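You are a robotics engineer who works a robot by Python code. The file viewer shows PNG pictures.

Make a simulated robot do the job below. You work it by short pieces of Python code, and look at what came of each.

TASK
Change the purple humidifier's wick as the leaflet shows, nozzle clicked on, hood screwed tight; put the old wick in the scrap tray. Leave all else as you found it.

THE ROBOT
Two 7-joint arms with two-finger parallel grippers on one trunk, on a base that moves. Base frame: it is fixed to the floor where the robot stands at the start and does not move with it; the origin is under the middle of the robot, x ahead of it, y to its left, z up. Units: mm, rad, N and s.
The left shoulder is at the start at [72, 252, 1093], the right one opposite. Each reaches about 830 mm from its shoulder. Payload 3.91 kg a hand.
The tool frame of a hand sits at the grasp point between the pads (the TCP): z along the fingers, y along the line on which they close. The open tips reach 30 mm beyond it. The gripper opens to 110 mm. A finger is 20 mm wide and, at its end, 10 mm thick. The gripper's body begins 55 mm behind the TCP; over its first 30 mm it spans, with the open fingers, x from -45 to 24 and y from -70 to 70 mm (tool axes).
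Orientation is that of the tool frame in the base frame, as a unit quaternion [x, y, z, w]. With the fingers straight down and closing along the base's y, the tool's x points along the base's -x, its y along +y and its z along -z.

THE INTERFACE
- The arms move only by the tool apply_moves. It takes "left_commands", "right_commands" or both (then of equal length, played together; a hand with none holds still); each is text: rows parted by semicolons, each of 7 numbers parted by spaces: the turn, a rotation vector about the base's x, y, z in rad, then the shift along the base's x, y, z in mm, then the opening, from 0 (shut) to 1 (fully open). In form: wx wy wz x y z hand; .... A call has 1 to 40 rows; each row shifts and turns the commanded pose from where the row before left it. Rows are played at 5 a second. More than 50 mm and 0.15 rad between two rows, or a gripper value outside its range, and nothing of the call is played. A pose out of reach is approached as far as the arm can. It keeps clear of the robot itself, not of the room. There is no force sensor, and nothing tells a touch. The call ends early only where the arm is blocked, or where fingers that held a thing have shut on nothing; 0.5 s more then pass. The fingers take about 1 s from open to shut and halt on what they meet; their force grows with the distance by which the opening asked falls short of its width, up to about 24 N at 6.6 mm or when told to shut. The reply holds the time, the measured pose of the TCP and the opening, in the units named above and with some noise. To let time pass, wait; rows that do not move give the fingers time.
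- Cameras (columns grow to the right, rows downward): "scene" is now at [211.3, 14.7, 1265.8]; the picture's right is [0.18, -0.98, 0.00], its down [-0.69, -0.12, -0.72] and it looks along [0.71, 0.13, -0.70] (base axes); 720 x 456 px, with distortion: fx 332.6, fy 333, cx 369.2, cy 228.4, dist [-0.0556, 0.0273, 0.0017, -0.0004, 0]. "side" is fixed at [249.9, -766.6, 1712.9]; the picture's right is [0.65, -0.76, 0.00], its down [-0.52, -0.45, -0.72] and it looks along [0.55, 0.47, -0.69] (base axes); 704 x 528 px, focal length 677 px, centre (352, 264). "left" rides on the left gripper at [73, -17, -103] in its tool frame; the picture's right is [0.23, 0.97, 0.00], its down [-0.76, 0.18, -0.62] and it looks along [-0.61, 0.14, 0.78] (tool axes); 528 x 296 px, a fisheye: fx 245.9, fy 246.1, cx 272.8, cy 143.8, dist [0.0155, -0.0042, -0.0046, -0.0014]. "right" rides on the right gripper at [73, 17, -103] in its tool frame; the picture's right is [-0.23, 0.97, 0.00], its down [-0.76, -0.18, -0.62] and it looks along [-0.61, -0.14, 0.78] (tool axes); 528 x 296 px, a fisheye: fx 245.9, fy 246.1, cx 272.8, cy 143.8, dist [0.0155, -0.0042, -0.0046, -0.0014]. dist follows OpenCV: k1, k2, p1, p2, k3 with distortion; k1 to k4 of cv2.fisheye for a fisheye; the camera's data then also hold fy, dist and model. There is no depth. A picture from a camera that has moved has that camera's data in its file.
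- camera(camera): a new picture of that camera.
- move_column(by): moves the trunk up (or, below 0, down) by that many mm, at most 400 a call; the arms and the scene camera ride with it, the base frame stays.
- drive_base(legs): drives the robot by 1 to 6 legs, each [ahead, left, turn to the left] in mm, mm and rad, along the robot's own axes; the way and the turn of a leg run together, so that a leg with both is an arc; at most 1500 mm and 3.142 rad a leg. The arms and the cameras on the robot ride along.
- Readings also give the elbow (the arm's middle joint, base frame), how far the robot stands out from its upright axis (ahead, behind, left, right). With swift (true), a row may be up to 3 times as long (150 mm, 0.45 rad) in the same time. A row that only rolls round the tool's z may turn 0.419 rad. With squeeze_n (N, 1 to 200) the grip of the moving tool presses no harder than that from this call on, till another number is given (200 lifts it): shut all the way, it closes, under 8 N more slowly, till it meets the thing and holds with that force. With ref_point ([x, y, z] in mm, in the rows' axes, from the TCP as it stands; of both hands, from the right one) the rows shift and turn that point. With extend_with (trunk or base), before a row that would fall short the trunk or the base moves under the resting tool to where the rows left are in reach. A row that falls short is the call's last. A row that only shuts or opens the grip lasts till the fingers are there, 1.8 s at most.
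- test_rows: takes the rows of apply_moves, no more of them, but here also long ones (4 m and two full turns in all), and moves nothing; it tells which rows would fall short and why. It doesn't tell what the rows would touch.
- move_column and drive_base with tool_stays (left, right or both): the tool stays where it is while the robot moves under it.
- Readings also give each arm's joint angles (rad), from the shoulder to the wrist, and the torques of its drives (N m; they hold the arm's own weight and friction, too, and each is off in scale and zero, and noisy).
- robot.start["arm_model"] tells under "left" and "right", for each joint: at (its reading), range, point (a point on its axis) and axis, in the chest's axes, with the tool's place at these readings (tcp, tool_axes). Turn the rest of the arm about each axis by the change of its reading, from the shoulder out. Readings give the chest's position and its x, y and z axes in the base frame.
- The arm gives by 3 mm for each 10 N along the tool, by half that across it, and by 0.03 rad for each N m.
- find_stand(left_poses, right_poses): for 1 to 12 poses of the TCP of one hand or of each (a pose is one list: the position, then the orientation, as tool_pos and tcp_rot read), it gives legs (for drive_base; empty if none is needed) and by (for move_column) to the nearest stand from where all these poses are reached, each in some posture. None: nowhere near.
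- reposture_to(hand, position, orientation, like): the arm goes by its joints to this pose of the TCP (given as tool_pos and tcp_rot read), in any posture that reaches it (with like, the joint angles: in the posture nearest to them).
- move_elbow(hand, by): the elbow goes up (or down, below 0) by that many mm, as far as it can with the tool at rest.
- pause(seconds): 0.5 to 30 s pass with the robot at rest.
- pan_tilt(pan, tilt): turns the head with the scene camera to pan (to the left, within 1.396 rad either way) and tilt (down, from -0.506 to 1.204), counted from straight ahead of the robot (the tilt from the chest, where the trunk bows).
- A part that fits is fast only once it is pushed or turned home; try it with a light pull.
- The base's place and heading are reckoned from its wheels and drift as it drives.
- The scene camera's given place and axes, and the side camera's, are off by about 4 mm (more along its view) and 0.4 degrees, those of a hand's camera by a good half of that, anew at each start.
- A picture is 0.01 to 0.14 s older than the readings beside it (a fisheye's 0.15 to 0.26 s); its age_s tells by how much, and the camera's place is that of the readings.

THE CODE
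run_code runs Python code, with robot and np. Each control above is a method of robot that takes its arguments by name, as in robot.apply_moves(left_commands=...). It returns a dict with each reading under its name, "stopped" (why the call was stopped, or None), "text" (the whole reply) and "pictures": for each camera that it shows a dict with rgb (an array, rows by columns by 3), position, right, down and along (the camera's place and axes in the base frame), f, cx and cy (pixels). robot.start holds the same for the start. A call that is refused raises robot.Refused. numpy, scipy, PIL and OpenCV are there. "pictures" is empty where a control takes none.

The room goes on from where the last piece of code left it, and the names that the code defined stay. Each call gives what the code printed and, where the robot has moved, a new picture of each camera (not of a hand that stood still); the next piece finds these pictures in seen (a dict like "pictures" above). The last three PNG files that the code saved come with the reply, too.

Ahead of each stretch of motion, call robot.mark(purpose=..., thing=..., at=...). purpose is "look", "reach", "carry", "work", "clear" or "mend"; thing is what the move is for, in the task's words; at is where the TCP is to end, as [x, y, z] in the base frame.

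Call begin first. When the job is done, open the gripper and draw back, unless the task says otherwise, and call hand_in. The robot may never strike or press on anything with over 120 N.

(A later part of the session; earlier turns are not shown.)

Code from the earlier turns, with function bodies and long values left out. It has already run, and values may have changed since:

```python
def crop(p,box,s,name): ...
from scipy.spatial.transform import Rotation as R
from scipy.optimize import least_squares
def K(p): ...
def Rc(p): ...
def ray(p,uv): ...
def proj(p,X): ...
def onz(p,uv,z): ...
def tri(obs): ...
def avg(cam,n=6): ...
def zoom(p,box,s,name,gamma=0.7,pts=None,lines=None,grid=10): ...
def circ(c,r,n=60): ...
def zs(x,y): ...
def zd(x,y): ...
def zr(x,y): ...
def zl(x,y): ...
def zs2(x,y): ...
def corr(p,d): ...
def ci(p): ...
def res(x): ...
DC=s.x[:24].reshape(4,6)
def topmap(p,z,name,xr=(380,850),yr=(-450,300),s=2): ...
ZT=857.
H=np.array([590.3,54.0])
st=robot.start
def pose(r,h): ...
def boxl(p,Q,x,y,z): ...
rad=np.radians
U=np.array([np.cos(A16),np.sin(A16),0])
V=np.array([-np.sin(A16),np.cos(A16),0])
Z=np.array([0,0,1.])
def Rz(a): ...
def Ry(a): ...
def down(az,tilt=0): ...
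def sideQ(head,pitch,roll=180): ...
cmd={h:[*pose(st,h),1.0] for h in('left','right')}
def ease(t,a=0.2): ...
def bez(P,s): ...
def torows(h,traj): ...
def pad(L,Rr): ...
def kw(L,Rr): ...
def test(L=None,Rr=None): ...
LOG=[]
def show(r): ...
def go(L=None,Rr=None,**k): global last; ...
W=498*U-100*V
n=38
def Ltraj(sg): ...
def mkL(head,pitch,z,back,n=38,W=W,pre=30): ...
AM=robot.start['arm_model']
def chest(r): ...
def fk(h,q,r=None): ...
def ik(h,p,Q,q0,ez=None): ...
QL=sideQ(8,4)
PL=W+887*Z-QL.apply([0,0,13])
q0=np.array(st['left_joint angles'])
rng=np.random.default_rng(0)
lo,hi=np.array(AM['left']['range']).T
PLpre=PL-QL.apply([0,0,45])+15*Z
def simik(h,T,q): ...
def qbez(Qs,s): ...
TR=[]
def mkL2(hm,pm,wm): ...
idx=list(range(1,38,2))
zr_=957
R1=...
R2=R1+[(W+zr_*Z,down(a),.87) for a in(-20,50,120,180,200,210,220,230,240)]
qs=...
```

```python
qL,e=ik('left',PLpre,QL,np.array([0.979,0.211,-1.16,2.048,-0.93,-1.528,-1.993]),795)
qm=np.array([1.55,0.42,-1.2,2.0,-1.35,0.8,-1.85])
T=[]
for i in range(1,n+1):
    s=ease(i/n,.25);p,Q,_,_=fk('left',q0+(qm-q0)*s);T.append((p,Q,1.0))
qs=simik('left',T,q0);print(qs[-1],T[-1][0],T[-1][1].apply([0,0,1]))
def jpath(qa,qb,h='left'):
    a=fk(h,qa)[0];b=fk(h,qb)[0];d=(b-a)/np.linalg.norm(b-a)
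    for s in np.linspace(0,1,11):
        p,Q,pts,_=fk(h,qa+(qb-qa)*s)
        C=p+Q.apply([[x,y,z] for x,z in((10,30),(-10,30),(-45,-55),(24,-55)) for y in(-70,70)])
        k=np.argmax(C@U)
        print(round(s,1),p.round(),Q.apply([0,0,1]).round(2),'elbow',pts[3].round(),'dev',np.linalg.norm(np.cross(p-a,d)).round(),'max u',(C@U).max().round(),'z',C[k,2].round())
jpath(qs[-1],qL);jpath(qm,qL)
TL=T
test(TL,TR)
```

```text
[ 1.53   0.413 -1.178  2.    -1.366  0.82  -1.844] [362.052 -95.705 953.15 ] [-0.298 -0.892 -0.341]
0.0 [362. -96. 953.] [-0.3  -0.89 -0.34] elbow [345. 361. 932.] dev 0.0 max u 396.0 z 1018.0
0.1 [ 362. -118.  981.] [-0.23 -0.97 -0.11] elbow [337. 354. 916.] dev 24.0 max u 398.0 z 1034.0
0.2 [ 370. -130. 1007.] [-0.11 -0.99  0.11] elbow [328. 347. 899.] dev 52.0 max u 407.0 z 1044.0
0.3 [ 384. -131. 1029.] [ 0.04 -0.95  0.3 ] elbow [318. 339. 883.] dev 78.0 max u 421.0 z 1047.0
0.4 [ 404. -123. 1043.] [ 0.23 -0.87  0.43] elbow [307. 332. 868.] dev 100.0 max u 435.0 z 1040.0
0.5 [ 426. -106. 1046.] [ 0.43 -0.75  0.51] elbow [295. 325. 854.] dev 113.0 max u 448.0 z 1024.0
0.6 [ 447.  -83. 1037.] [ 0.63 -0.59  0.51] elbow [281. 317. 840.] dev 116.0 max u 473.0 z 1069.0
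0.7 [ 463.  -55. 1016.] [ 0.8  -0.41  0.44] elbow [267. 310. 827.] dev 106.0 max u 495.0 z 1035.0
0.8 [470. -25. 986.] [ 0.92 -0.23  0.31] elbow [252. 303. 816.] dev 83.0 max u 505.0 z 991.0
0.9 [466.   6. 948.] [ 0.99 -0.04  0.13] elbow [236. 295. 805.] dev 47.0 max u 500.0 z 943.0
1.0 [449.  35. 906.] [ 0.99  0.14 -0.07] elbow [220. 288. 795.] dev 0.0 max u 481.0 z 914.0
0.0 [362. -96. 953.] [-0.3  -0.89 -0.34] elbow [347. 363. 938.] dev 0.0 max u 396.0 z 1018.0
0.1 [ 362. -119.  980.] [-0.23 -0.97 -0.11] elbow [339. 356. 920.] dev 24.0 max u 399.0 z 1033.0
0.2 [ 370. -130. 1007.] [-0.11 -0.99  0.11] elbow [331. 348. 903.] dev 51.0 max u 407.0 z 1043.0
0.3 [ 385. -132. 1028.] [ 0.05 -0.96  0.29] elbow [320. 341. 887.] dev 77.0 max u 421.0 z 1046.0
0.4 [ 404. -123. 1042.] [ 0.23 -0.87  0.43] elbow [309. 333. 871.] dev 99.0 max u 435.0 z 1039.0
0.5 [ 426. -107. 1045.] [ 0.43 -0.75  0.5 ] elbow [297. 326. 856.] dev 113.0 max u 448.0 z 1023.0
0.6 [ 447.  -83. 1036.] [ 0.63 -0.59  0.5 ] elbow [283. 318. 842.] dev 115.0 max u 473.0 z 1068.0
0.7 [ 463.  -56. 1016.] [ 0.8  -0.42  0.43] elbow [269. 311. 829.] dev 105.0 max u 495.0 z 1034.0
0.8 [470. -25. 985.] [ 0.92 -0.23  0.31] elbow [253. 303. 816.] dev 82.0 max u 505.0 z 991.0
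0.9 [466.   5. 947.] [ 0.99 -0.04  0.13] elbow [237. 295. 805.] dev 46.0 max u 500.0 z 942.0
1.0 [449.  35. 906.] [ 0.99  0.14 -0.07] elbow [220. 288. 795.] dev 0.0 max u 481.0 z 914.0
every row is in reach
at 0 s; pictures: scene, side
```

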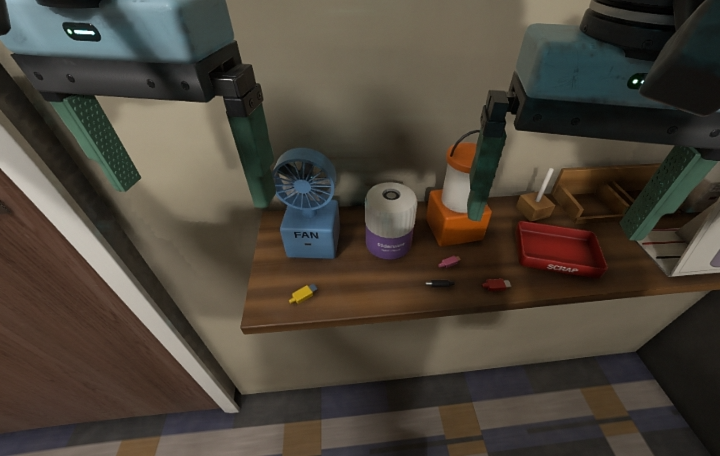

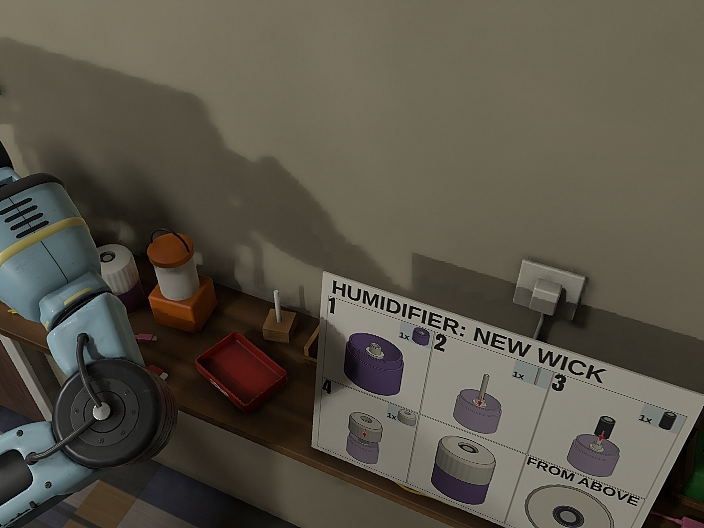

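```python
from scipy.optimize import minimize
def cost(x):
    qm=np.r_[x[:5],0.7,x[5]]
    ps=[];c=0;Qs=[]
    for qa,qb in((q0,qm),(qm,qL)):
        for s in np.linspace(0,1,7):
            p,Q,pts,_=fk('left',qa+(qb-qa)*s);ps.append(p);Qs.append(Q)
            c+=0.2*max(0,300-p[0])**2+0.2*max(0,p@U-460)**2+0.2*max(0,250-pts[5][0])**2+0.2*max(0,906-p[2])**2
    ps=np.array(ps)
    return c+np.linalg.norm(np.diff(ps,axis=0),axis=1).sum()+60*sum((b*a.inv()).magnitude() for a,b in zip(Qs[:-1],Qs[1:]))+25*(np.sum((qm-q0)**2)+np.sum((qL-qm)**2))
s=minimize(cost,np.r_[qm[:5],qm[6]],method='Powell',options=dict(maxiter=6));qm=np.r_[s.x[:5],.7,s.x[5]];print(qm)
T=[]
for i in range(1,n+1):
    s=ease(i/n,.25);p,Q,_,_=fk('left',q0+(qm-q0)*s);T.append((p,Q,1.0))
qs=simik('left',T,q0);print(qs[-1])
jpath(q0,qm);jpath(qs[-1],qL);TL=T
test(TL,TR)
```

```text
[ 1.88   1.054 -1.386  2.159 -0.749  0.7   -1.907]
[ 1.599  1.    -1.049  2.159 -0.94   0.824 -1.747]
0.0 [ 388.  191. 1135.] [-0. -0. -1.] elbow [ 322.  456. 1181.] dev 0.0 max u 489.0 z 1190.0
0.1 [ 388.  176. 1113.] [-0.07 -0.12 -0.99] elbow [ 321.  465. 1166.] dev 4.0 max u 489.0 z 1156.0
0.2 [ 386.  161. 1094.] [-0.14 -0.24 -0.96] elbow [ 318.  472. 1152.] dev 9.0 max u 487.0 z 1124.0
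0.3 [ 384.  147. 1077.] [-0.19 -0.35 -0.92] elbow [ 314.  480. 1137.] dev 13.0 max u 482.0 z 1094.0
0.4 [ 383.  134. 1063.] [-0.24 -0.46 -0.85] elbow [ 308.  488. 1124.] dev 17.0 max u 476.0 z 1067.0
0.5 [ 383.  121. 1052.] [-0.26 -0.57 -0.78] elbow [ 302.  495. 1111.] dev 20.0 max u 469.0 z 1042.0
0.6 [ 385.  111. 1041.] [-0.27 -0.67 -0.69] elbow [ 295.  502. 1098.] dev 21.0 max u 468.0 z 1106.0
0.7 [ 388.  102. 1032.] [-0.26 -0.75 -0.61] elbow [ 287.  509. 1087.] dev 20.0 max u 476.0 z 1093.0
0.8 [ 393.   96. 1024.] [-0.22 -0.83 -0.52] elbow [ 279.  515. 1076.] dev 16.0 max u 485.0 z 1080.0
0.9 [ 400.   92. 1014.] [-0.17 -0.89 -0.43] elbow [ 269.  522. 1066.] dev 10.0 max u 496.0 z 1065.0
1.0 [ 409.   92. 1004.] [-0.09 -0.93 -0.35] elbow [ 259.  528. 1057.] dev 0.0 max u 508.0 z 1049.0
0.0 [ 409.   92. 1004.] [-0.09 -0.93 -0.35] elbow [ 257.  519. 1009.] dev 0.0 max u 508.0 z 1049.0
0.1 [ 424.   54. 1012.] [ 0.   -0.99 -0.16] elbow [269. 501. 986.] dev 38.0 max u 512.0 z 1048.0
0.2 [ 439.   24. 1020.] [ 0.12 -0.99  0.02] elbow [277. 482. 962.] dev 70.0 max u 516.0 z 1044.0
0.3 [ 454.    5. 1026.] [ 0.25 -0.95  0.18] elbow [281. 462. 937.] dev 93.0 max u 520.0 z 1036.0
0.4 [ 469.   -7. 1028.] [ 0.41 -0.86  0.3 ] elbow [283. 440. 912.] dev 108.0 max u 521.0 z 1022.0
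0.5 [ 481.  -10. 1024.] [ 0.56 -0.74  0.38] elbow [280. 417. 889.] dev 113.0 max u 526.0 z 1062.0
0.6 [ 490.   -6. 1013.] [ 0.71 -0.58  0.39] elbow [274. 392. 866.] dev 109.0 max u 537.0 z 1041.0
0.7 [493.   2. 994.] [ 0.85 -0.4   0.35] elbow [265. 367. 845.] dev 95.0 max u 540.0 z 1011.0
0.8 [489.  12. 969.] [ 0.94 -0.22  0.25] elbow [252. 341. 825.] dev 72.0 max u 533.0 z 974.0
0.9 [474.  24. 938.] [ 0.99 -0.03  0.11] elbow [237. 315. 809.] dev 40.0 max u 513.0 z 934.0
1.0 [449.  35. 906.] [ 0.99  0.14 -0.07] elbow [220. 288. 795.] dev 0.0 max u 481.0 z 914.0
every row is in reach
at 0 s; pictures: scene, side
```

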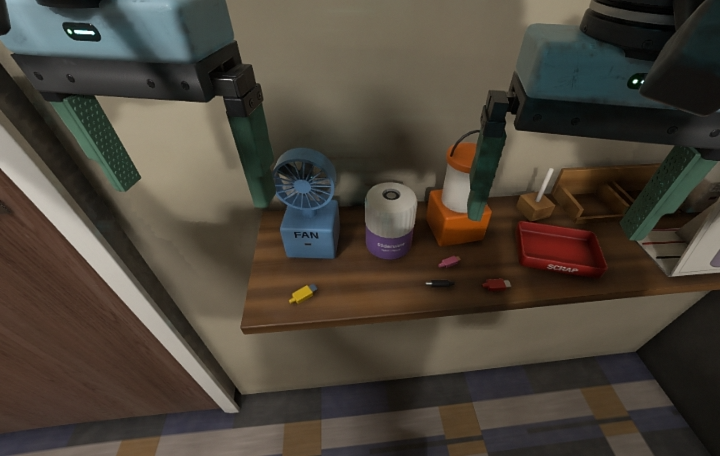

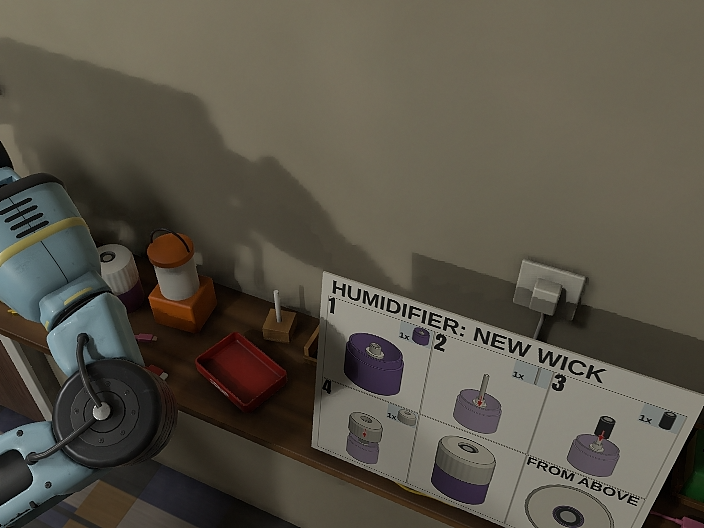

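```python
def handpts(p,Q,g=1.0,h='left'):
    w=55*g+15
    return p+Q.apply([[x,y,z] for x,z in((10,30),(-10,30),(10,-10),(-10,-10)) for y in(-w,w)]+[[x,y,z] for x in(-45,24) for z in(-55,-110) for y in(-65,0,65)]+[[85,-17 if h=='left' else 17,-100]])
RP=handpts(*TR[-1],'right')
def cost(x):
    qm=np.r_[x[:5],0.7,x[5]]
    ps=[];c=0;Qs=[]
    for k,(qa,qb) in enumerate(((q0,qm),(qm,qL))):
        for s in np.linspace(0,1,8):
            p,Q,pts,_=fk('left',qa+(qb-qa)*s);ps.append(p);Qs.append(Q)
            hp=handpts(p,Q)
            c+=0.2*max(0,320-p[0])**2+0.2*max(0,250-pts[5][0])**2+0.2*max(0,906-p[2])**2
            c+=0.5*max(0,60-np.linalg.norm(hp[:,None]-RP[None],axis=2).min())**2
            if k: c+=.1*max(0,p[2]-985)**2
    ps=np.array(ps)
    return c+np.linalg.norm(np.diff(ps,axis=0),axis=1).sum()+60*sum((b*a.inv()).magnitude() for a,b in zip(Qs[:-1],Qs[1:]))+60*np.sum((qm-q0)**2)+20*np.sum((qL-qm)**2)
s=minimize(cost,[1.5,.6,-1.15,2.15,-1.4,-1.7],method='Powell',options=dict(maxiter=6));qm=np.r_[s.x[:5],.7,s.x[5]];print(qm)
T=[]
for i in range(1,n+1):
    s=ease(i/n,.25);p,Q,_,_=fk('left',q0+(qm-q0)*s);T.append((p,Q,1.0))
qs=simik('left',T,q0);print(qs[-1])
jpath(q0,qm);jpath(qs[-1],qL);TL=T
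print('min hand gap',min(np.linalg.norm(handpts(*a)[:,None]-handpts(*b,'right')[None],axis=2).min() for a,b in zip(TL,TR)))
test(TL,TR)
```

```text
[ 1.286  0.544 -1.19   2.124 -1.347  0.7   -2.515]
[ 1.247  0.529 -1.147  2.124 -1.375  0.738 -2.503]
0.0 [ 388.  191. 1135.] [-0. -0. -1.] elbow [ 322.  456. 1181.] dev 0.0 max u 489.0 z 1190.0
0.1 [ 395.  161. 1098.] [-0.07 -0.11 -0.99] elbow [ 335.  451. 1154.] dev 18.0 max u 497.0 z 1142.0
0.2 [ 397.  131. 1063.] [-0.14 -0.22 -0.96] elbow [ 343.  446. 1125.] dev 31.0 max u 498.0 z 1095.0
0.3 [ 395.  101. 1030.] [-0.2  -0.34 -0.92] elbow [ 349.  441. 1094.] dev 38.0 max u 493.0 z 1050.0
0.4 [ 388.   72. 1001.] [-0.26 -0.44 -0.86] elbow [ 351.  435. 1063.] dev 42.0 max u 482.0 z 1008.0
0.5 [379.  45. 975.] [-0.31 -0.55 -0.78] elbow [ 349.  430. 1032.] dev 41.0 max u 467.0 z 970.0
0.6 [368.  18. 953.] [-0.34 -0.64 -0.68] elbow [ 344.  424. 1000.] dev 36.0 max u 449.0 z 937.0
0.7 [355.  -6. 935.] [-0.36 -0.73 -0.58] elbow [335. 418. 969.] dev 29.0 max u 429.0 z 908.0
0.8 [341. -29. 920.] [-0.36 -0.81 -0.46] elbow [322. 413. 939.] dev 20.0 max u 407.0 z 884.0
0.9 [328. -48. 909.] [-0.34 -0.88 -0.34] elbow [306. 407. 910.] dev 10.0 max u 386.0 z 864.0
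1.0 [315. -66. 901.] [-0.3  -0.93 -0.22] elbow [286. 401. 883.] dev 0.0 max u 365.0 z 849.0
0.0 [315. -66. 901.] [-0.3  -0.93 -0.22] elbow [280. 397. 875.] dev 0.0 max u 365.0 z 849.0
0.1 [328. -88. 933.] [-0.18 -0.98 -0.02] elbow [277. 387. 865.] dev 41.0 max u 357.0 z 864.0
0.2 [346. -99. 963.] [-0.03 -0.99  0.17] elbow [272. 376. 855.] dev 77.0 max u 375.0 z 1017.0
0.3 [ 369. -101.  986.] [ 0.15 -0.94  0.32] elbow [268. 366. 846.] dev 104.0 max u 397.0 z 1021.0
0.4 [ 394.  -94. 1002.] [ 0.34 -0.84  0.42] elbow [262. 355. 837.] dev 122.0 max u 418.0 z 1016.0
0.5 [ 418.  -80. 1008.] [ 0.52 -0.72  0.46] elbow [256. 344. 829.] dev 128.0 max u 434.0 z 1002.0
0.6 [ 440.  -61. 1004.] [ 0.7  -0.56  0.45] elbow [250. 333. 821.] dev 122.0 max u 464.0 z 1045.0
0.7 [455. -38. 989.] [ 0.84 -0.39  0.38] elbow [243. 322. 814.] dev 105.0 max u 488.0 z 1016.0
0.8 [463. -13. 967.] [ 0.94 -0.21  0.26] elbow [236. 310. 807.] dev 77.0 max u 499.0 z 979.0
0.9 [461.  11. 938.] [ 0.99 -0.03  0.11] elbow [228. 299. 801.] dev 41.0 max u 497.0 z 936.0
1.0 [449.  35. 906.] [ 0.99  0.14 -0.07] elbow [220. 288. 795.] dev 0.0 max u 481.0 z 914.0
min hand gap 11.641591512863204
every row is in reach
at 0 s; pictures: scene, side
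```

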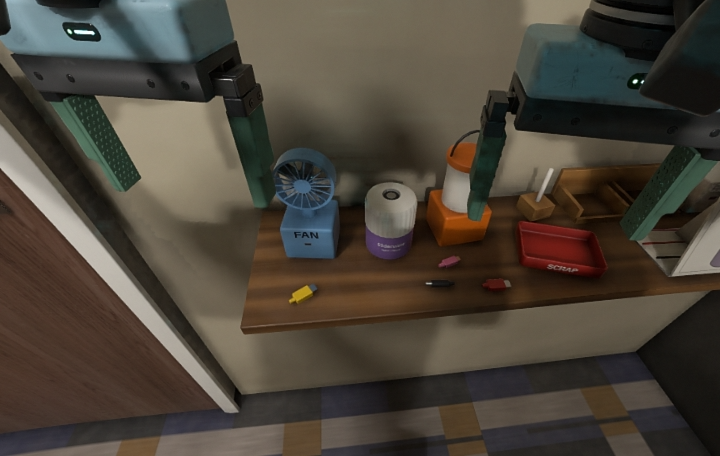

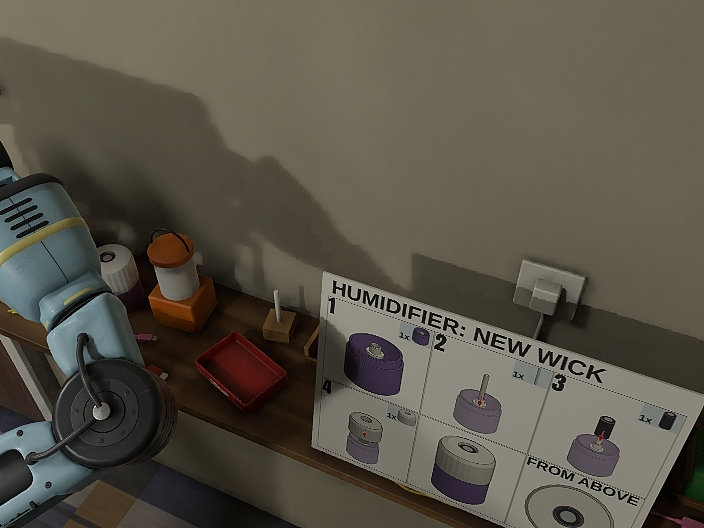

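```python
TR=[]
for i in range(1,n+1):
    s=ease(i/n,.12); p0=cmd['right'][0]
    TR.append((bez([p0,[510,-20,1115],[580,45,1110],[*H,1025]],s),down(180-265*s),1-0.07*s))
qm=np.array([1.33,0.54,-1.19,2.12,-1.4,0.7,-2.2])
for a,b in((0,16),(18,38),(22,38)):
    T=[]
    for i in range(1,n+1):
        s=ease((i-a)/(b-a),.25);p,Q,_,_=fk('left',q0+(qm-q0)*s);T.append((p+(1-s)*(cmd['left'][0]-fk('left',q0)[0]),Q,1.0))
    print(a,b,'min hand gap',min(np.linalg.norm(handpts(*a)[:,None]-handpts(*b,'right')[None],axis=2).min() for a,b in zip(T,TR)))
TL=T
jpath(simik('left',T,q0)[-1],qL)
for t in TR[20::2]:
    hp=handpts(*t,'right');print(t[0].round(),(hp@U).max().round())
```

```text
0 16 min hand gap 57.41042949753925
18 38 min hand gap 50.896585914490174
22 38 min hand gap 58.746427720412846
0.0 [329. -67. 907.] [-0.27 -0.93 -0.25] elbow [294. 399. 890.] dev 0.0 max u 365.0 z 848.0
0.1 [338. -89. 939.] [-0.16 -0.99 -0.04] elbow [290. 389. 879.] dev 40.0 max u 374.0 z 1002.0
0.2 [ 353. -101.  969.] [-0.03 -0.99  0.15] elbow [285. 378. 867.] dev 75.0 max u 390.0 z 1014.0
0.3 [ 373. -102.  994.] [ 0.14 -0.94  0.31] elbow [279. 367. 856.] dev 103.0 max u 408.0 z 1019.0
0.4 [ 396.  -95. 1010.] [ 0.32 -0.85  0.42] elbow [273. 356. 846.] dev 122.0 max u 425.0 z 1015.0
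0.5 [ 419.  -81. 1016.] [ 0.51 -0.72  0.48] elbow [265. 345. 836.] dev 129.0 max u 439.0 z 1001.0
0.6 [ 440.  -61. 1011.] [ 0.69 -0.56  0.47] elbow [257. 334. 827.] dev 124.0 max u 468.0 z 1047.0
0.7 [456. -38. 995.] [ 0.83 -0.39  0.4 ] elbow [249. 322. 818.] dev 107.0 max u 490.0 z 1018.0
0.8 [464. -13. 971.] [ 0.94 -0.21  0.27] elbow [240. 311. 809.] dev 80.0 max u 501.0 z 980.0
0.9 [462.  12. 940.] [ 0.99 -0.03  0.11] elbow [230. 299. 802.] dev 43.0 max u 497.0 z 937.0
1.0 [449.  35. 906.] [ 0.99  0.14 -0.07] elbow [220. 288. 795.] dev 0.0 max u 481.0 z 914.0
[ 546.   14. 1097.] 614.0
[ 555.   22. 1092.] 624.0
[ 563.   30. 1085.] 626.0
[ 571.   36. 1077.] 621.0
[ 577.   42. 1067.] 630.0
[ 582.   47. 1056.] 641.0
[ 587.   51. 1044.] 646.0
[ 589.   53. 1032.] 648.0
[ 590.   54. 1026.] 654.0
at 0 s; pictures: none, as the robot has not moved
```

```python
r=test(TL,TR)
if 'every row is in reach' in r['text']:
    robot.mark(purpose='reach',thing="purple humidifier's hood",at=[590,54,1025])
    r=go(TL,TR); print(r['left_elbow'],r['right_elbow'],r['robot x, y, heading'])
    jpath(np.array(r['left_joint angles']),qL)
```

```text
every row is in reach
left [328.9 -67.  907.5] err [ 0.245 -0.076  0.572] rot [-0.001 -0.004 -0.002] open 109.9 
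   q [1.492, 0.581, -1.363, 2.121, -1.274, 0.555, -2.264] tq [12.89, 0.95, 7.84, 4.02, 0.22, -0.67, 0.0]
right [ 589.8   54.1 1025.6] err [-0.5  0.1  0.6] rot [-0.001  0.001  0.003] open 104.2 
   q [2.473, -0.171, -1.908, 0.782, -1.03, 1.569, 2.368] tq [20.9, 2.47, 6.22, -2.91, 0.05, 0.21, 0.04]
t 8.1 stopped None chest [55.4, 0.8, 1102.6]
[317.0, 409.6, 928.2] [377.1, -168.7, 1197.7] [-0.3, -1.1, -0.005]
0.0 [329. -67. 909.] [-0.27 -0.93 -0.25] elbow [318. 411. 930.] dev 0.0 max u 366.0 z 850.0
0.1 [339. -90. 937.] [-0.16 -0.99 -0.06] elbow [314. 399. 914.] dev 37.0 max u 374.0 z 1001.0
0.2 [ 354. -103.  964.] [-0.02 -0.99  0.13] elbow [308. 388. 898.] dev 70.0 max u 390.0 z 1011.0
0.3 [ 374. -106.  986.] [ 0.15 -0.95  0.28] elbow [301. 376. 883.] dev 97.0 max u 407.0 z 1015.0
0.4 [ 396. -100. 1001.] [ 0.33 -0.86  0.38] elbow [293. 363. 868.] dev 116.0 max u 423.0 z 1010.0
0.5 [ 419.  -87. 1007.] [ 0.52 -0.74  0.44] elbow [284. 351. 853.] dev 123.0 max u 437.0 z 997.0
0.6 [ 439.  -67. 1003.] [ 0.69 -0.58  0.43] elbow [273. 339. 840.] dev 120.0 max u 465.0 z 1041.0
0.7 [454. -43. 990.] [ 0.84 -0.41  0.37] elbow [261. 326. 827.] dev 104.0 max u 488.0 z 1014.0
0.8 [462. -17. 968.] [ 0.94 -0.22  0.26] elbow [248. 313. 815.] dev 78.0 max u 499.0 z 978.0
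0.9 [461.  10. 939.] [ 0.99 -0.04  0.11] elbow [234. 301. 805.] dev 42.0 max u 496.0 z 937.0
1.0 [449.  35. 906.] [ 0.99  0.14 -0.07] elbow [220. 288. 795.] dev 0.0 max u 481.0 z 914.0
at 8 s; pictures: scene, right, left, side
```

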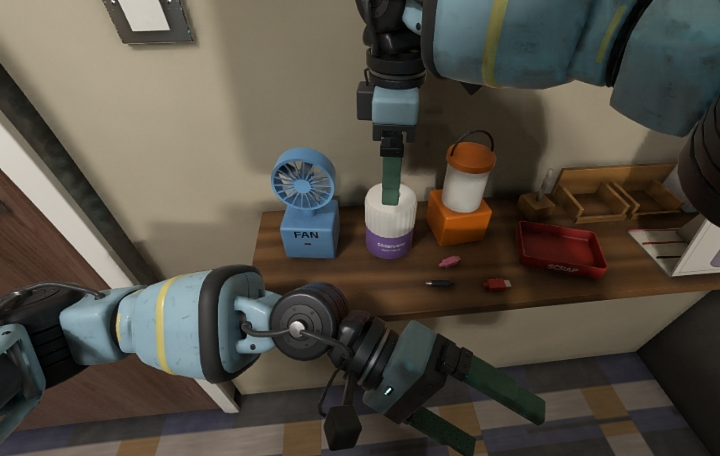

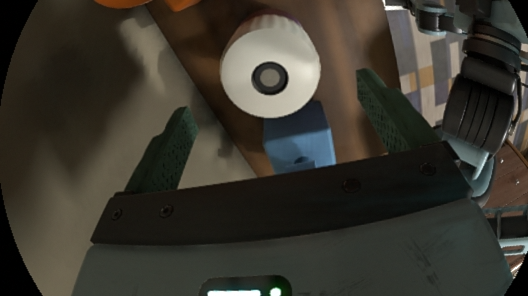

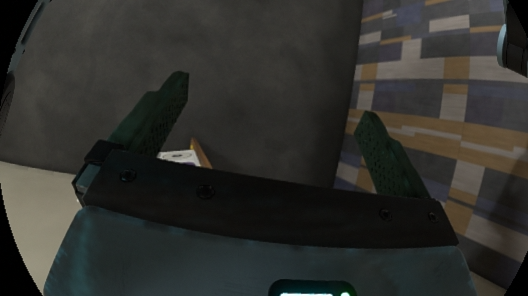

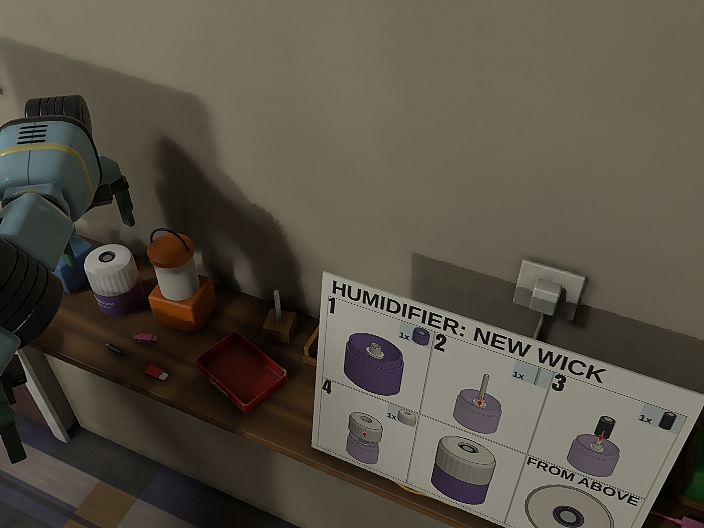

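```python
S1=avg('scene');R1=avg('right');D1=avg('side');r1=last
robot.mark(purpose='reach',thing="purple humidifier's tank",at=PLpre.round().tolist())
try:
    r=robot.reposture_to(hand='left',position=PLpre.tolist(),orientation=QL.as_quat().tolist(),like=qL.tolist())
    last=r;LOG.append(r);cmd['left']=[PLpre.copy(),QL,1.0];show(r);print(r['left_elbow'])
except robot.Refused as e: print('refused',e)
```

```text
refused it found no way there; nothing moved
at 8 s; pictures: scene, side
```

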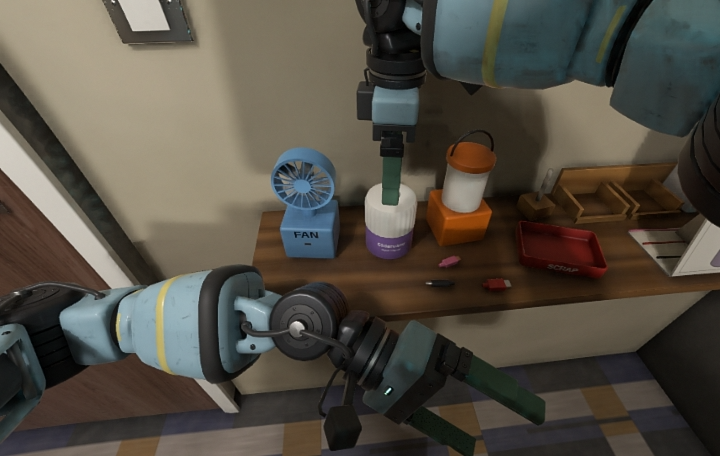

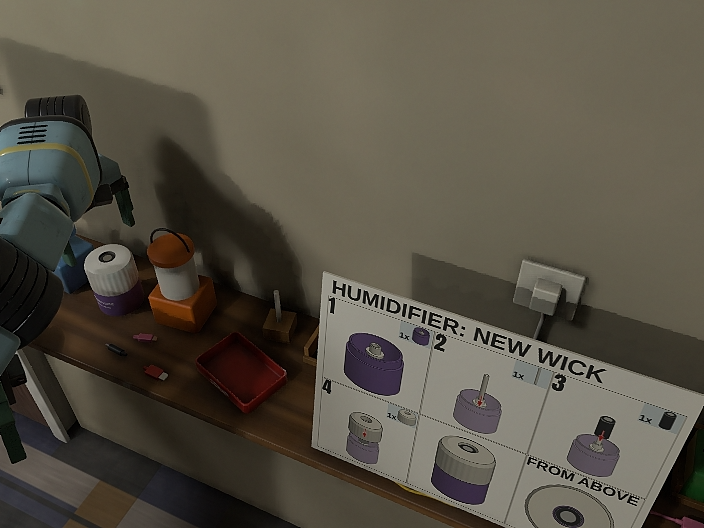

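```python
qa=np.array(last['left_joint angles'])
def jtraj(h,qa,qb,pb,Qb,n,g=1.0):
    pa,Qa,_,_=fk(h,qa);pe,Qe,_,_=fk(h,qb);T=[]
    for i in range(1,n+1):
        s=ease(i/n,.2);p,Q,_,_=fk(h,qa+(qb-qa)*s)
        T.append((p+(1-s)*(cmd[h][0]-pa)+s*(pb-pe),R.from_rotvec((1-s)*(cmd[h][1]*Qa.inv()).as_rotvec()+s*(Qb*Qe.inv()).as_rotvec())*Q,g))
    return T
for head,pre,ez in[(8,45,795),(8,45,840),(8,15,830),(0,30,830),(0,30,870),(-10,30,850)]:
    Q=sideQ(head,4);p=W+887*Z-Q.apply([0,0,13+pre])+15*Z
    q,e=ik('left',p,Q,qL,ez);print(head,pre,ez,q)
    test(jtraj('left',qa,q,p,Q,22))
```

```text
8 45 795 [ 0.957  0.19  -1.235  2.164 -0.995 -1.645 -2.066]
every row is in reach
8 45 840 [ 1.215  0.248 -1.452  2.164 -0.837 -1.865 -1.896]
every row is in reach
8 15 830 [ 1.154  0.253 -1.329  2.108 -0.835 -1.726 -1.925]
every row is in reach
0 30 830 [ 1.127  0.346 -1.337  2.219 -0.798 -1.615 -1.933]
every row is in reach
0 30 870 [ 1.326  0.373 -1.518  2.219 -0.697 -1.752 -1.784]
every row is in reach
-10 30 850 [ 1.167  0.49  -1.354  2.296 -0.691 -1.439 -1.877]
every row is in reach
at 8 s; pictures: scene, side
```

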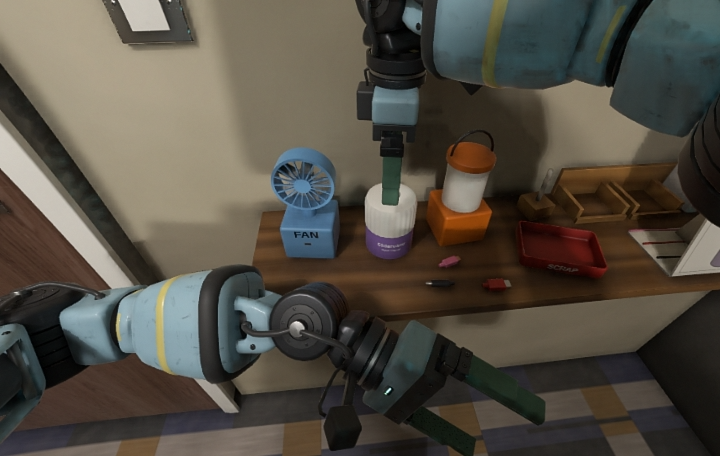

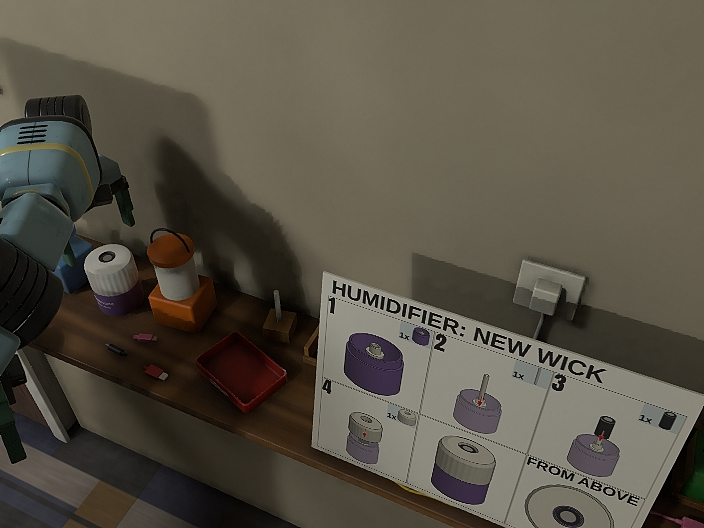

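```python
for head,pre,ez in[(8,45,795),(8,30,820),(5,35,820)]:
    Q=sideQ(head,4);pf=W+887*Z-Q.apply([0,0,13]);p=pf-Q.apply([0,0,pre])+15*Z
    q,e=ik('left',p,Q,qL,ez);print(head,pre,ez,q)
    T=jtraj('left',qa,q,p,Q,22)
    print(simik('left',T,qa)[-1])
    R1_=[tuple(cmd['right'])]*22+[(np.r_[H,zr_],down(-85),.93),(np.r_[H,zr_+8],down(-85),.7),(W+(zr_+8)*Z,down(-85),.7),(W+zr_*Z,down(-85),.7)]
    R2=R1_+[(W+zr_*Z,down(a),.87) for a in(-20,50,120,180,200,210,220,230,240,250,260)]
    test(T+[(pf,Q,1.0)],R2)
```

```text
8 45 795 [ 0.957  0.19  -1.235  2.164 -0.995 -1.645 -2.066]
[ 0.75   0.098 -1.066  2.164 -1.1   -1.436 -2.186]
right hand would fall short: row 37 (row 37: joint 7 at its end (1 is at the shoulder); short by 0.0 mm and 0.192 rad; another posture of the arm reaches the last pose; with extend_with the robot looks for a place from which the rows are in reach)
8 30 820 [ 1.105  0.237 -1.321  2.137 -0.886 -1.731 -1.965]
[ 0.846  0.14  -1.099  2.137 -1.031 -1.493 -2.132]
right hand would fall short: row 37 (row 37: joint 7 at its end (1 is at the shoulder); short by 0.0 mm and 0.192 rad; another posture of the arm reaches the last pose; with extend_with the robot looks for a place from which the rows are in reach)
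5 35 820 [ 1.096  0.272 -1.326  2.18  -0.869 -1.692 -1.967]
[ 0.853  0.186 -1.117  2.18  -0.991 -1.475 -2.128]
right hand would fall short: row 37 (row 37: joint 7 at its end (1 is at the shoulder); short by 0.0 mm and 0.192 rad; another posture of the arm reaches the last pose; with extend_with the robot looks for a place from which the rows are in reach)
at 8 s; pictures: scene, side
```

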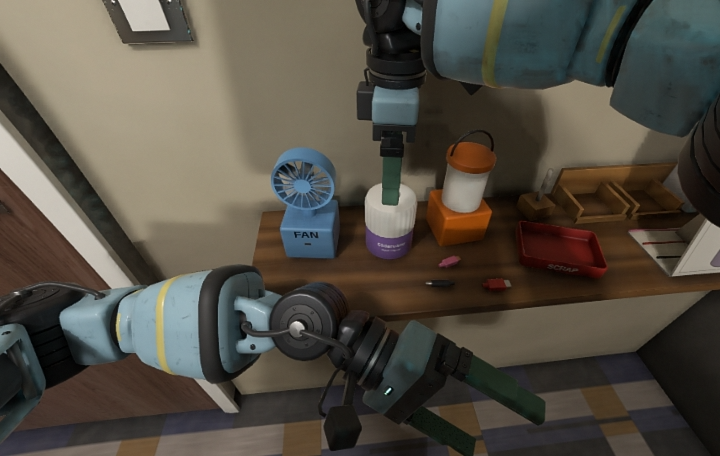

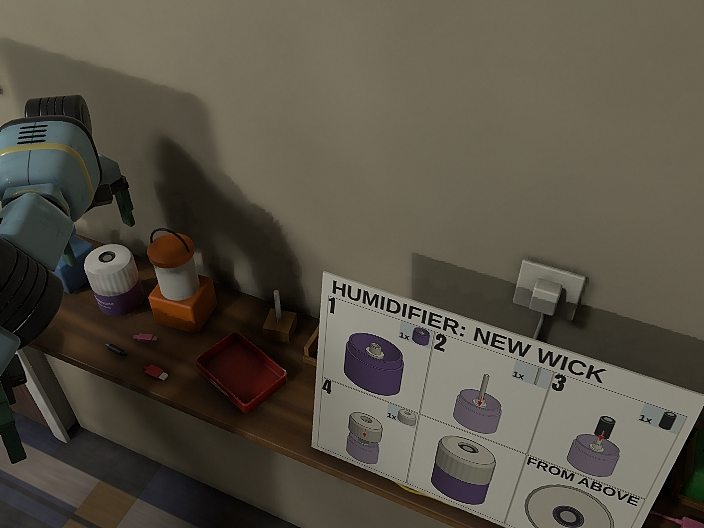

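```python
S1c,D1c,R1c=corr(S1,DC[0]),corr(D1,DC[1]),corr(R1,DC[3])
Ls=[circ([*H,ZT],38.5),circ([*H,909],38.5),circ([*H,956],38.5),circ([*H,959.5],11),circ([*H,961],13.5)]
zoom(R1c,(200,0,340,130),9,'a.png',lines=Ls)
zoom(D1c,(70,230,160,330),11,'b.png',lines=Ls)
p,Q=pose(r1,'right');w=r1['right_opening']/2
zoom(R1c,(110,50,460,210),4.5,'c.png',gamma=.45,lines=boxl(p,Q,(-10,10),(w,w+10),(30,0))+boxl(p,Q,(-10,10),(-w,-w-10),(30,0)))
```

```text
at 8 s; pictures: a.png, b.png, c.png
```

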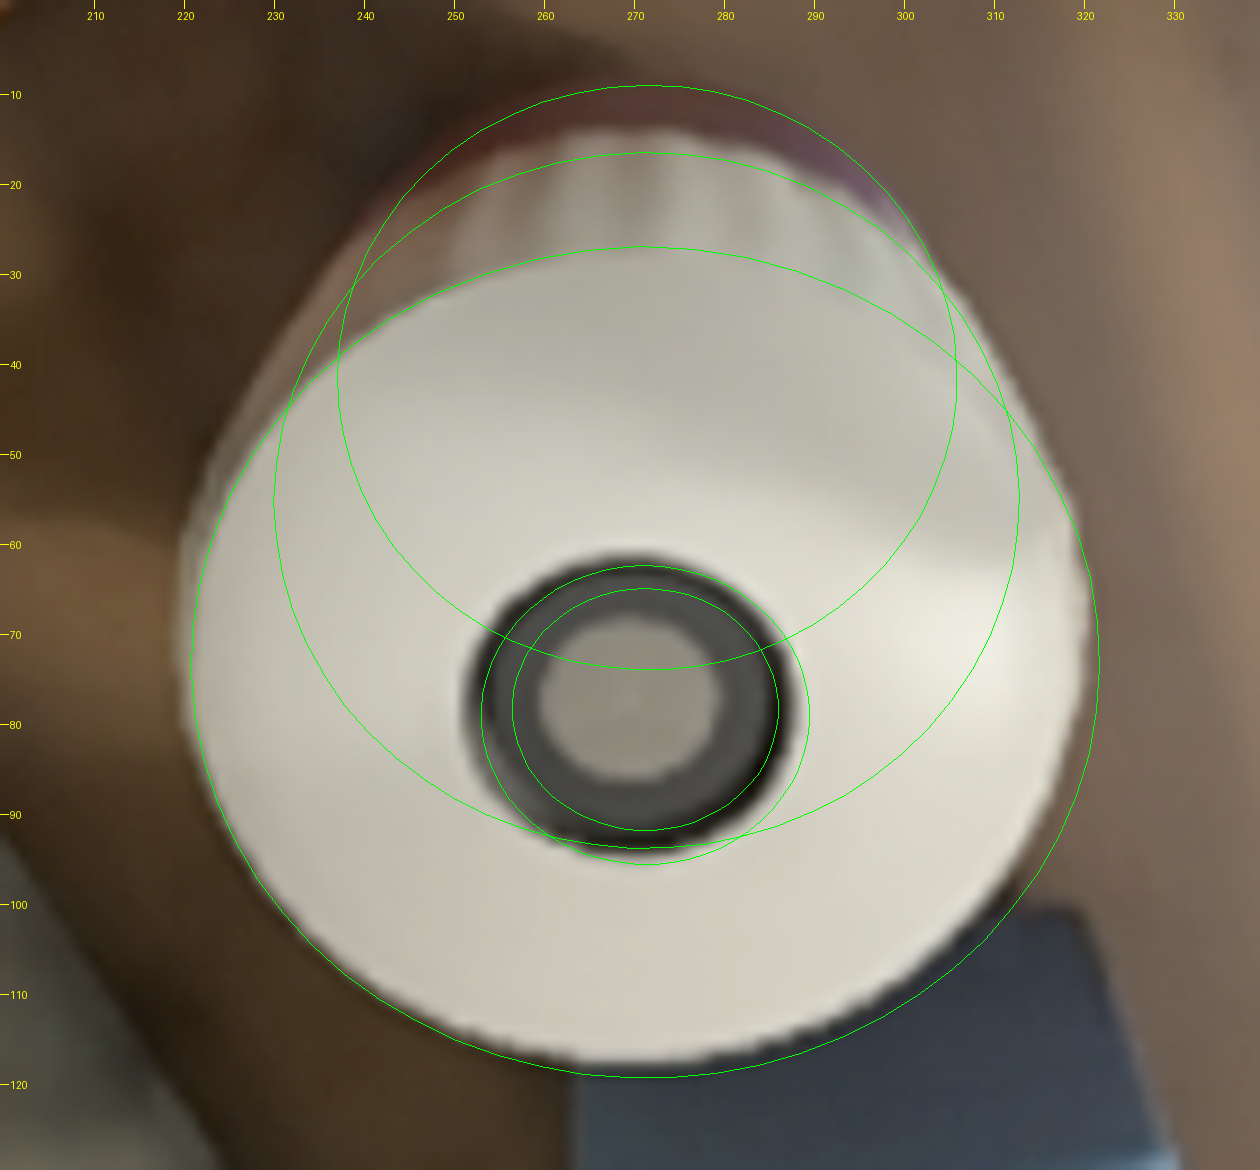

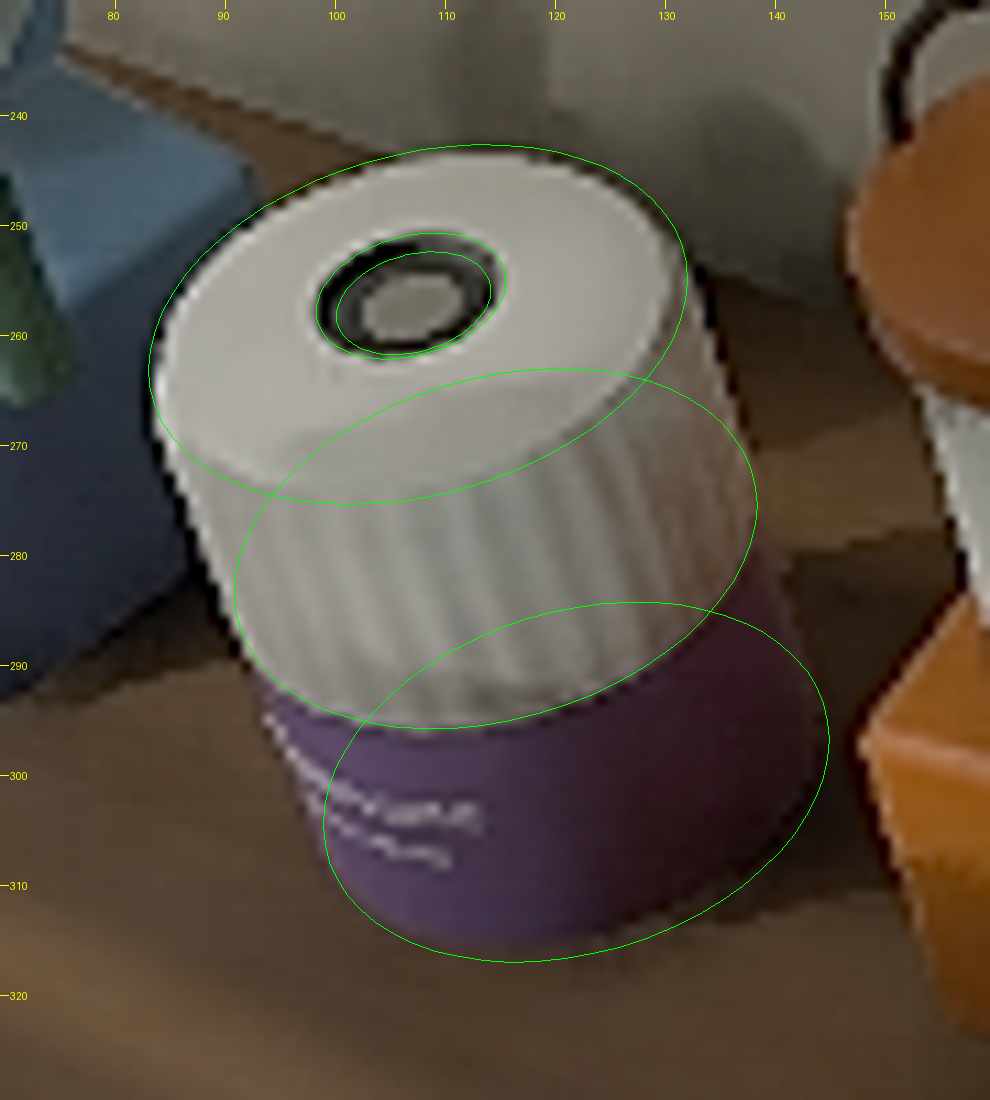

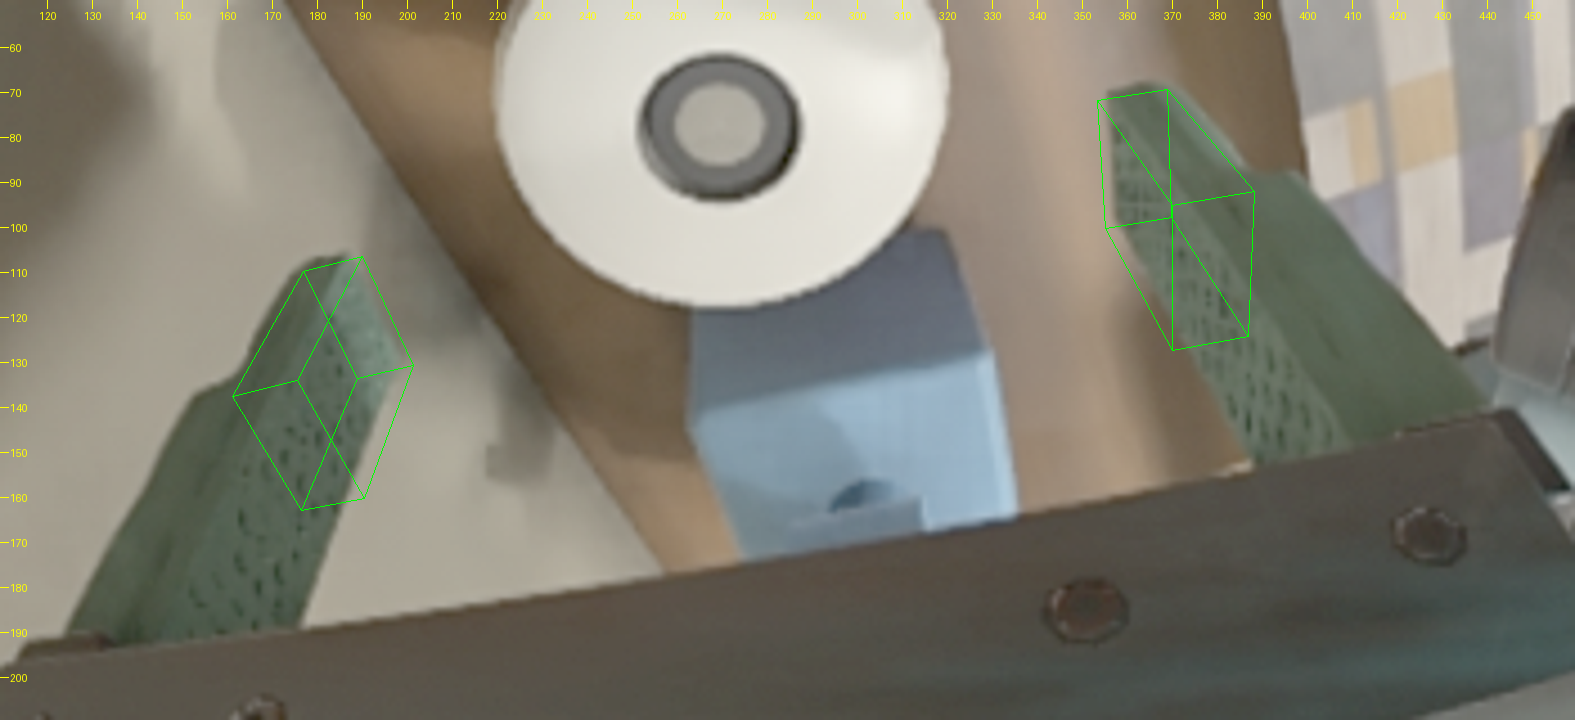

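```python
H=np.array([591.3,53.8])
QL=sideQ(6,4);PL=W+887*Z-QL.apply([0,0,13]);PLpre=PL-QL.apply([0,0,35])+15*Z
qL,e=ik('left',PLpre,QL,qL,815)
TL=jtraj('left',qa,qL,PLpre,QL,22)
def line(h,p,Q=None,g=None,n=8,a=.3,start=None,via=()):
    p0,Q0,g0=start or cmd[h];Q=Q0 if Q is None else Q;g=g0 if g is None else g
    w=(Q*Q0.inv()).as_rotvec();T=[]
    for i in range(1,n+1):
        s=ease(i/n,a) if a else i/n
        T.append((bez([p0,*via,p],s),R.from_rotvec(w*s)*Q0,g0+(g-g0)*s))
    return T
def hold(h,n): return [tuple(cmd[h])]*n
TR=hold('right',19)+line('right',np.r_[H,955],n=8)
r=test(TL,TR)
if 'every row is in reach' in r['text']:
    robot.mark(purpose='reach',thing="purple humidifier's hood",at=[591,54,955])
    r=go(TL,TR); print(r['left_elbow'],r['right_elbow'])
```

```text
every row is in reach
left [459.4  37.3 906.3] err [ 0.895 -0.603  0.952] rot [ 0.001  0.004 -0.   ] open 109.9 
   q [0.827, 0.157, -1.087, 2.173, -1.011, -1.459, -2.157] tq [8.27, -3.8, 3.33, 5.85, -0.96, 0.56, -0.07]
right [590.5  54.9 953.4] err [-0.8  1.1 -1.6] rot [-0.001  0.001  0.003] open 104.2 
   q [2.377, -0.147, -1.953, 0.873, -1.084, 1.442, 2.414] tq [20.66, 1.99, 6.98, -2.91, 0.09, 0.15, 0.17]
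t 13.8 stopped None chest [55.4, 0.8, 1102.9]
[180.6, 276.3, 779.8] [388.2, -175.7, 1174.4]
at 14 s; pictures: scene, right, left, side
```

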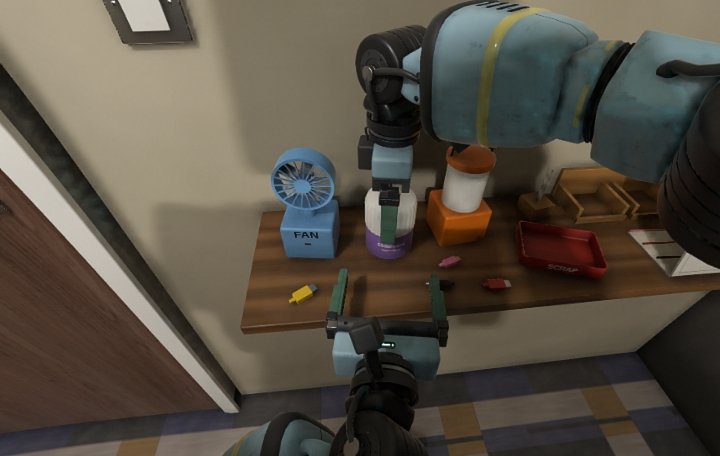

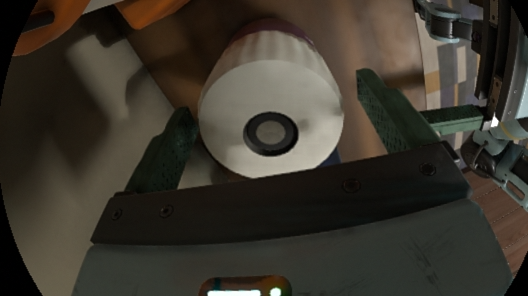

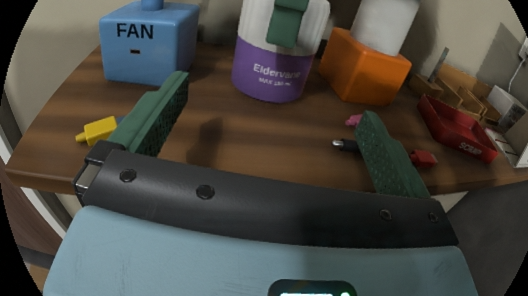

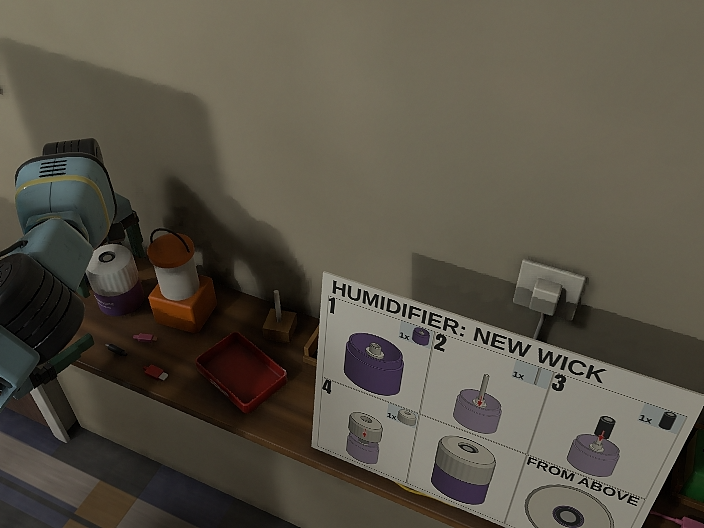

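```python
from scipy.ndimage import map_coordinates,gaussian_filter
CI={'scene':0,'side':1,'left':2,'right':3}
def look(c,n=5):
    p=avg(c,n);q=corr(p,DC[CI[c]]);q['raw']=p;return q
R2c,L2c,S2c=look('right'),look('left'),look('scene');r2=last
def edges(p,c,r,sign,w=2.5,angs=None,ch=None):
    g=p['rgb'].astype(float); g=g.mean(2) if ch is None else g@ch; g=gaussian_filter(g,.6);out=[]
    for t in (np.linspace(0,2*np.pi,48,endpoint=False) if angs is None else rad(angs)):
        rr=np.linspace(r-w,r+w,61);uv=proj(p,np.c_[c[0]+rr*np.cos(t),c[1]+rr*np.sin(t),c[2]+0*rr])
        v=map_coordinates(g,[uv[:,1],uv[:,0]],order=3);d=np.gradient(v)*sign if sign else np.abs(np.gradient(v))
        k=np.argmax(d)
        if 0<k<60: out.append(uv[k])
    return np.array(out)
def fitc(p,c,r,sign,w=2.5,angs=None,ch=None,fixr=False):
    c=np.array(c,float)
    for it in range(2):
        uv=edges(p,c,r,sign,w,angs,ch);X=onz(p,uv,c[2])
        s=least_squares(lambda x:np.hypot(X[:,0]-x[0],X[:,1]-x[1])-(r if fixr else x[2]),[c[0],c[1],r],loss='soft_l1',f_scale=.15)
        c[:2]=s.x[:2];r=s.x[2]
    return c,r,np.median(np.abs(s.fun))
for z in(957,959,961):
    print(z,fitc(R1c,[*H,z],7.5,-1),fitc(R2c,[*H,z],7.5,-1))
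a=fitc(R1c,[*H,959],7.5,-1)[0];b=fitc(R2c,[*H,959],7.5,-1)[0]
print(tri([(R1c,proj(R1c,a)),(R2c,proj(R2c,b))]))
Ls=[circ([*H,ZT],38.5),circ([*H,909],39),circ([*H,956],38.5),circ([*H,959.5],11),circ([*H,961],13.5),np.array([446*U+v*V+ZT*Z for v in np.linspace(-350,110,40)])]
zoom(L2c,(0,0,528,220),3,'a.png',lines=Ls,grid=20)
zoom(R2c,(170,0,470,200),5,'b.png',lines=Ls,grid=20)
```

```text
957 (array([591.631,  53.835, 957.   ]), np.float64(7.341616814803693), np.float64(0.0758887446613894)) (array([590.981,  52.802, 957.   ]), np.float64(7.280285968656885), np.float64(0.07722901424473072))
959 (array([591.5  ,  52.991, 959.   ]), np.float64(7.259720895218811), np.float64(0.07946928037725032)) (array([590.756,  51.363, 959.   ]), np.float64(7.137171074757516), np.float64(0.056915521110690204))
961 (array([591.352,  52.138, 961.   ]), np.float64(7.172489955825274), np.float64(0.07279448608019523)) (array([590.319,  52.329, 961.   ]), np.float64(8.596474958713404), np.float64(0.595109503080657))
(array([591.647,  55.443, 953.29 ]), [array([ 0.3, -0. ]), array([-0.5,  0. ])])
at 14 s; pictures: a.png, b.png
```

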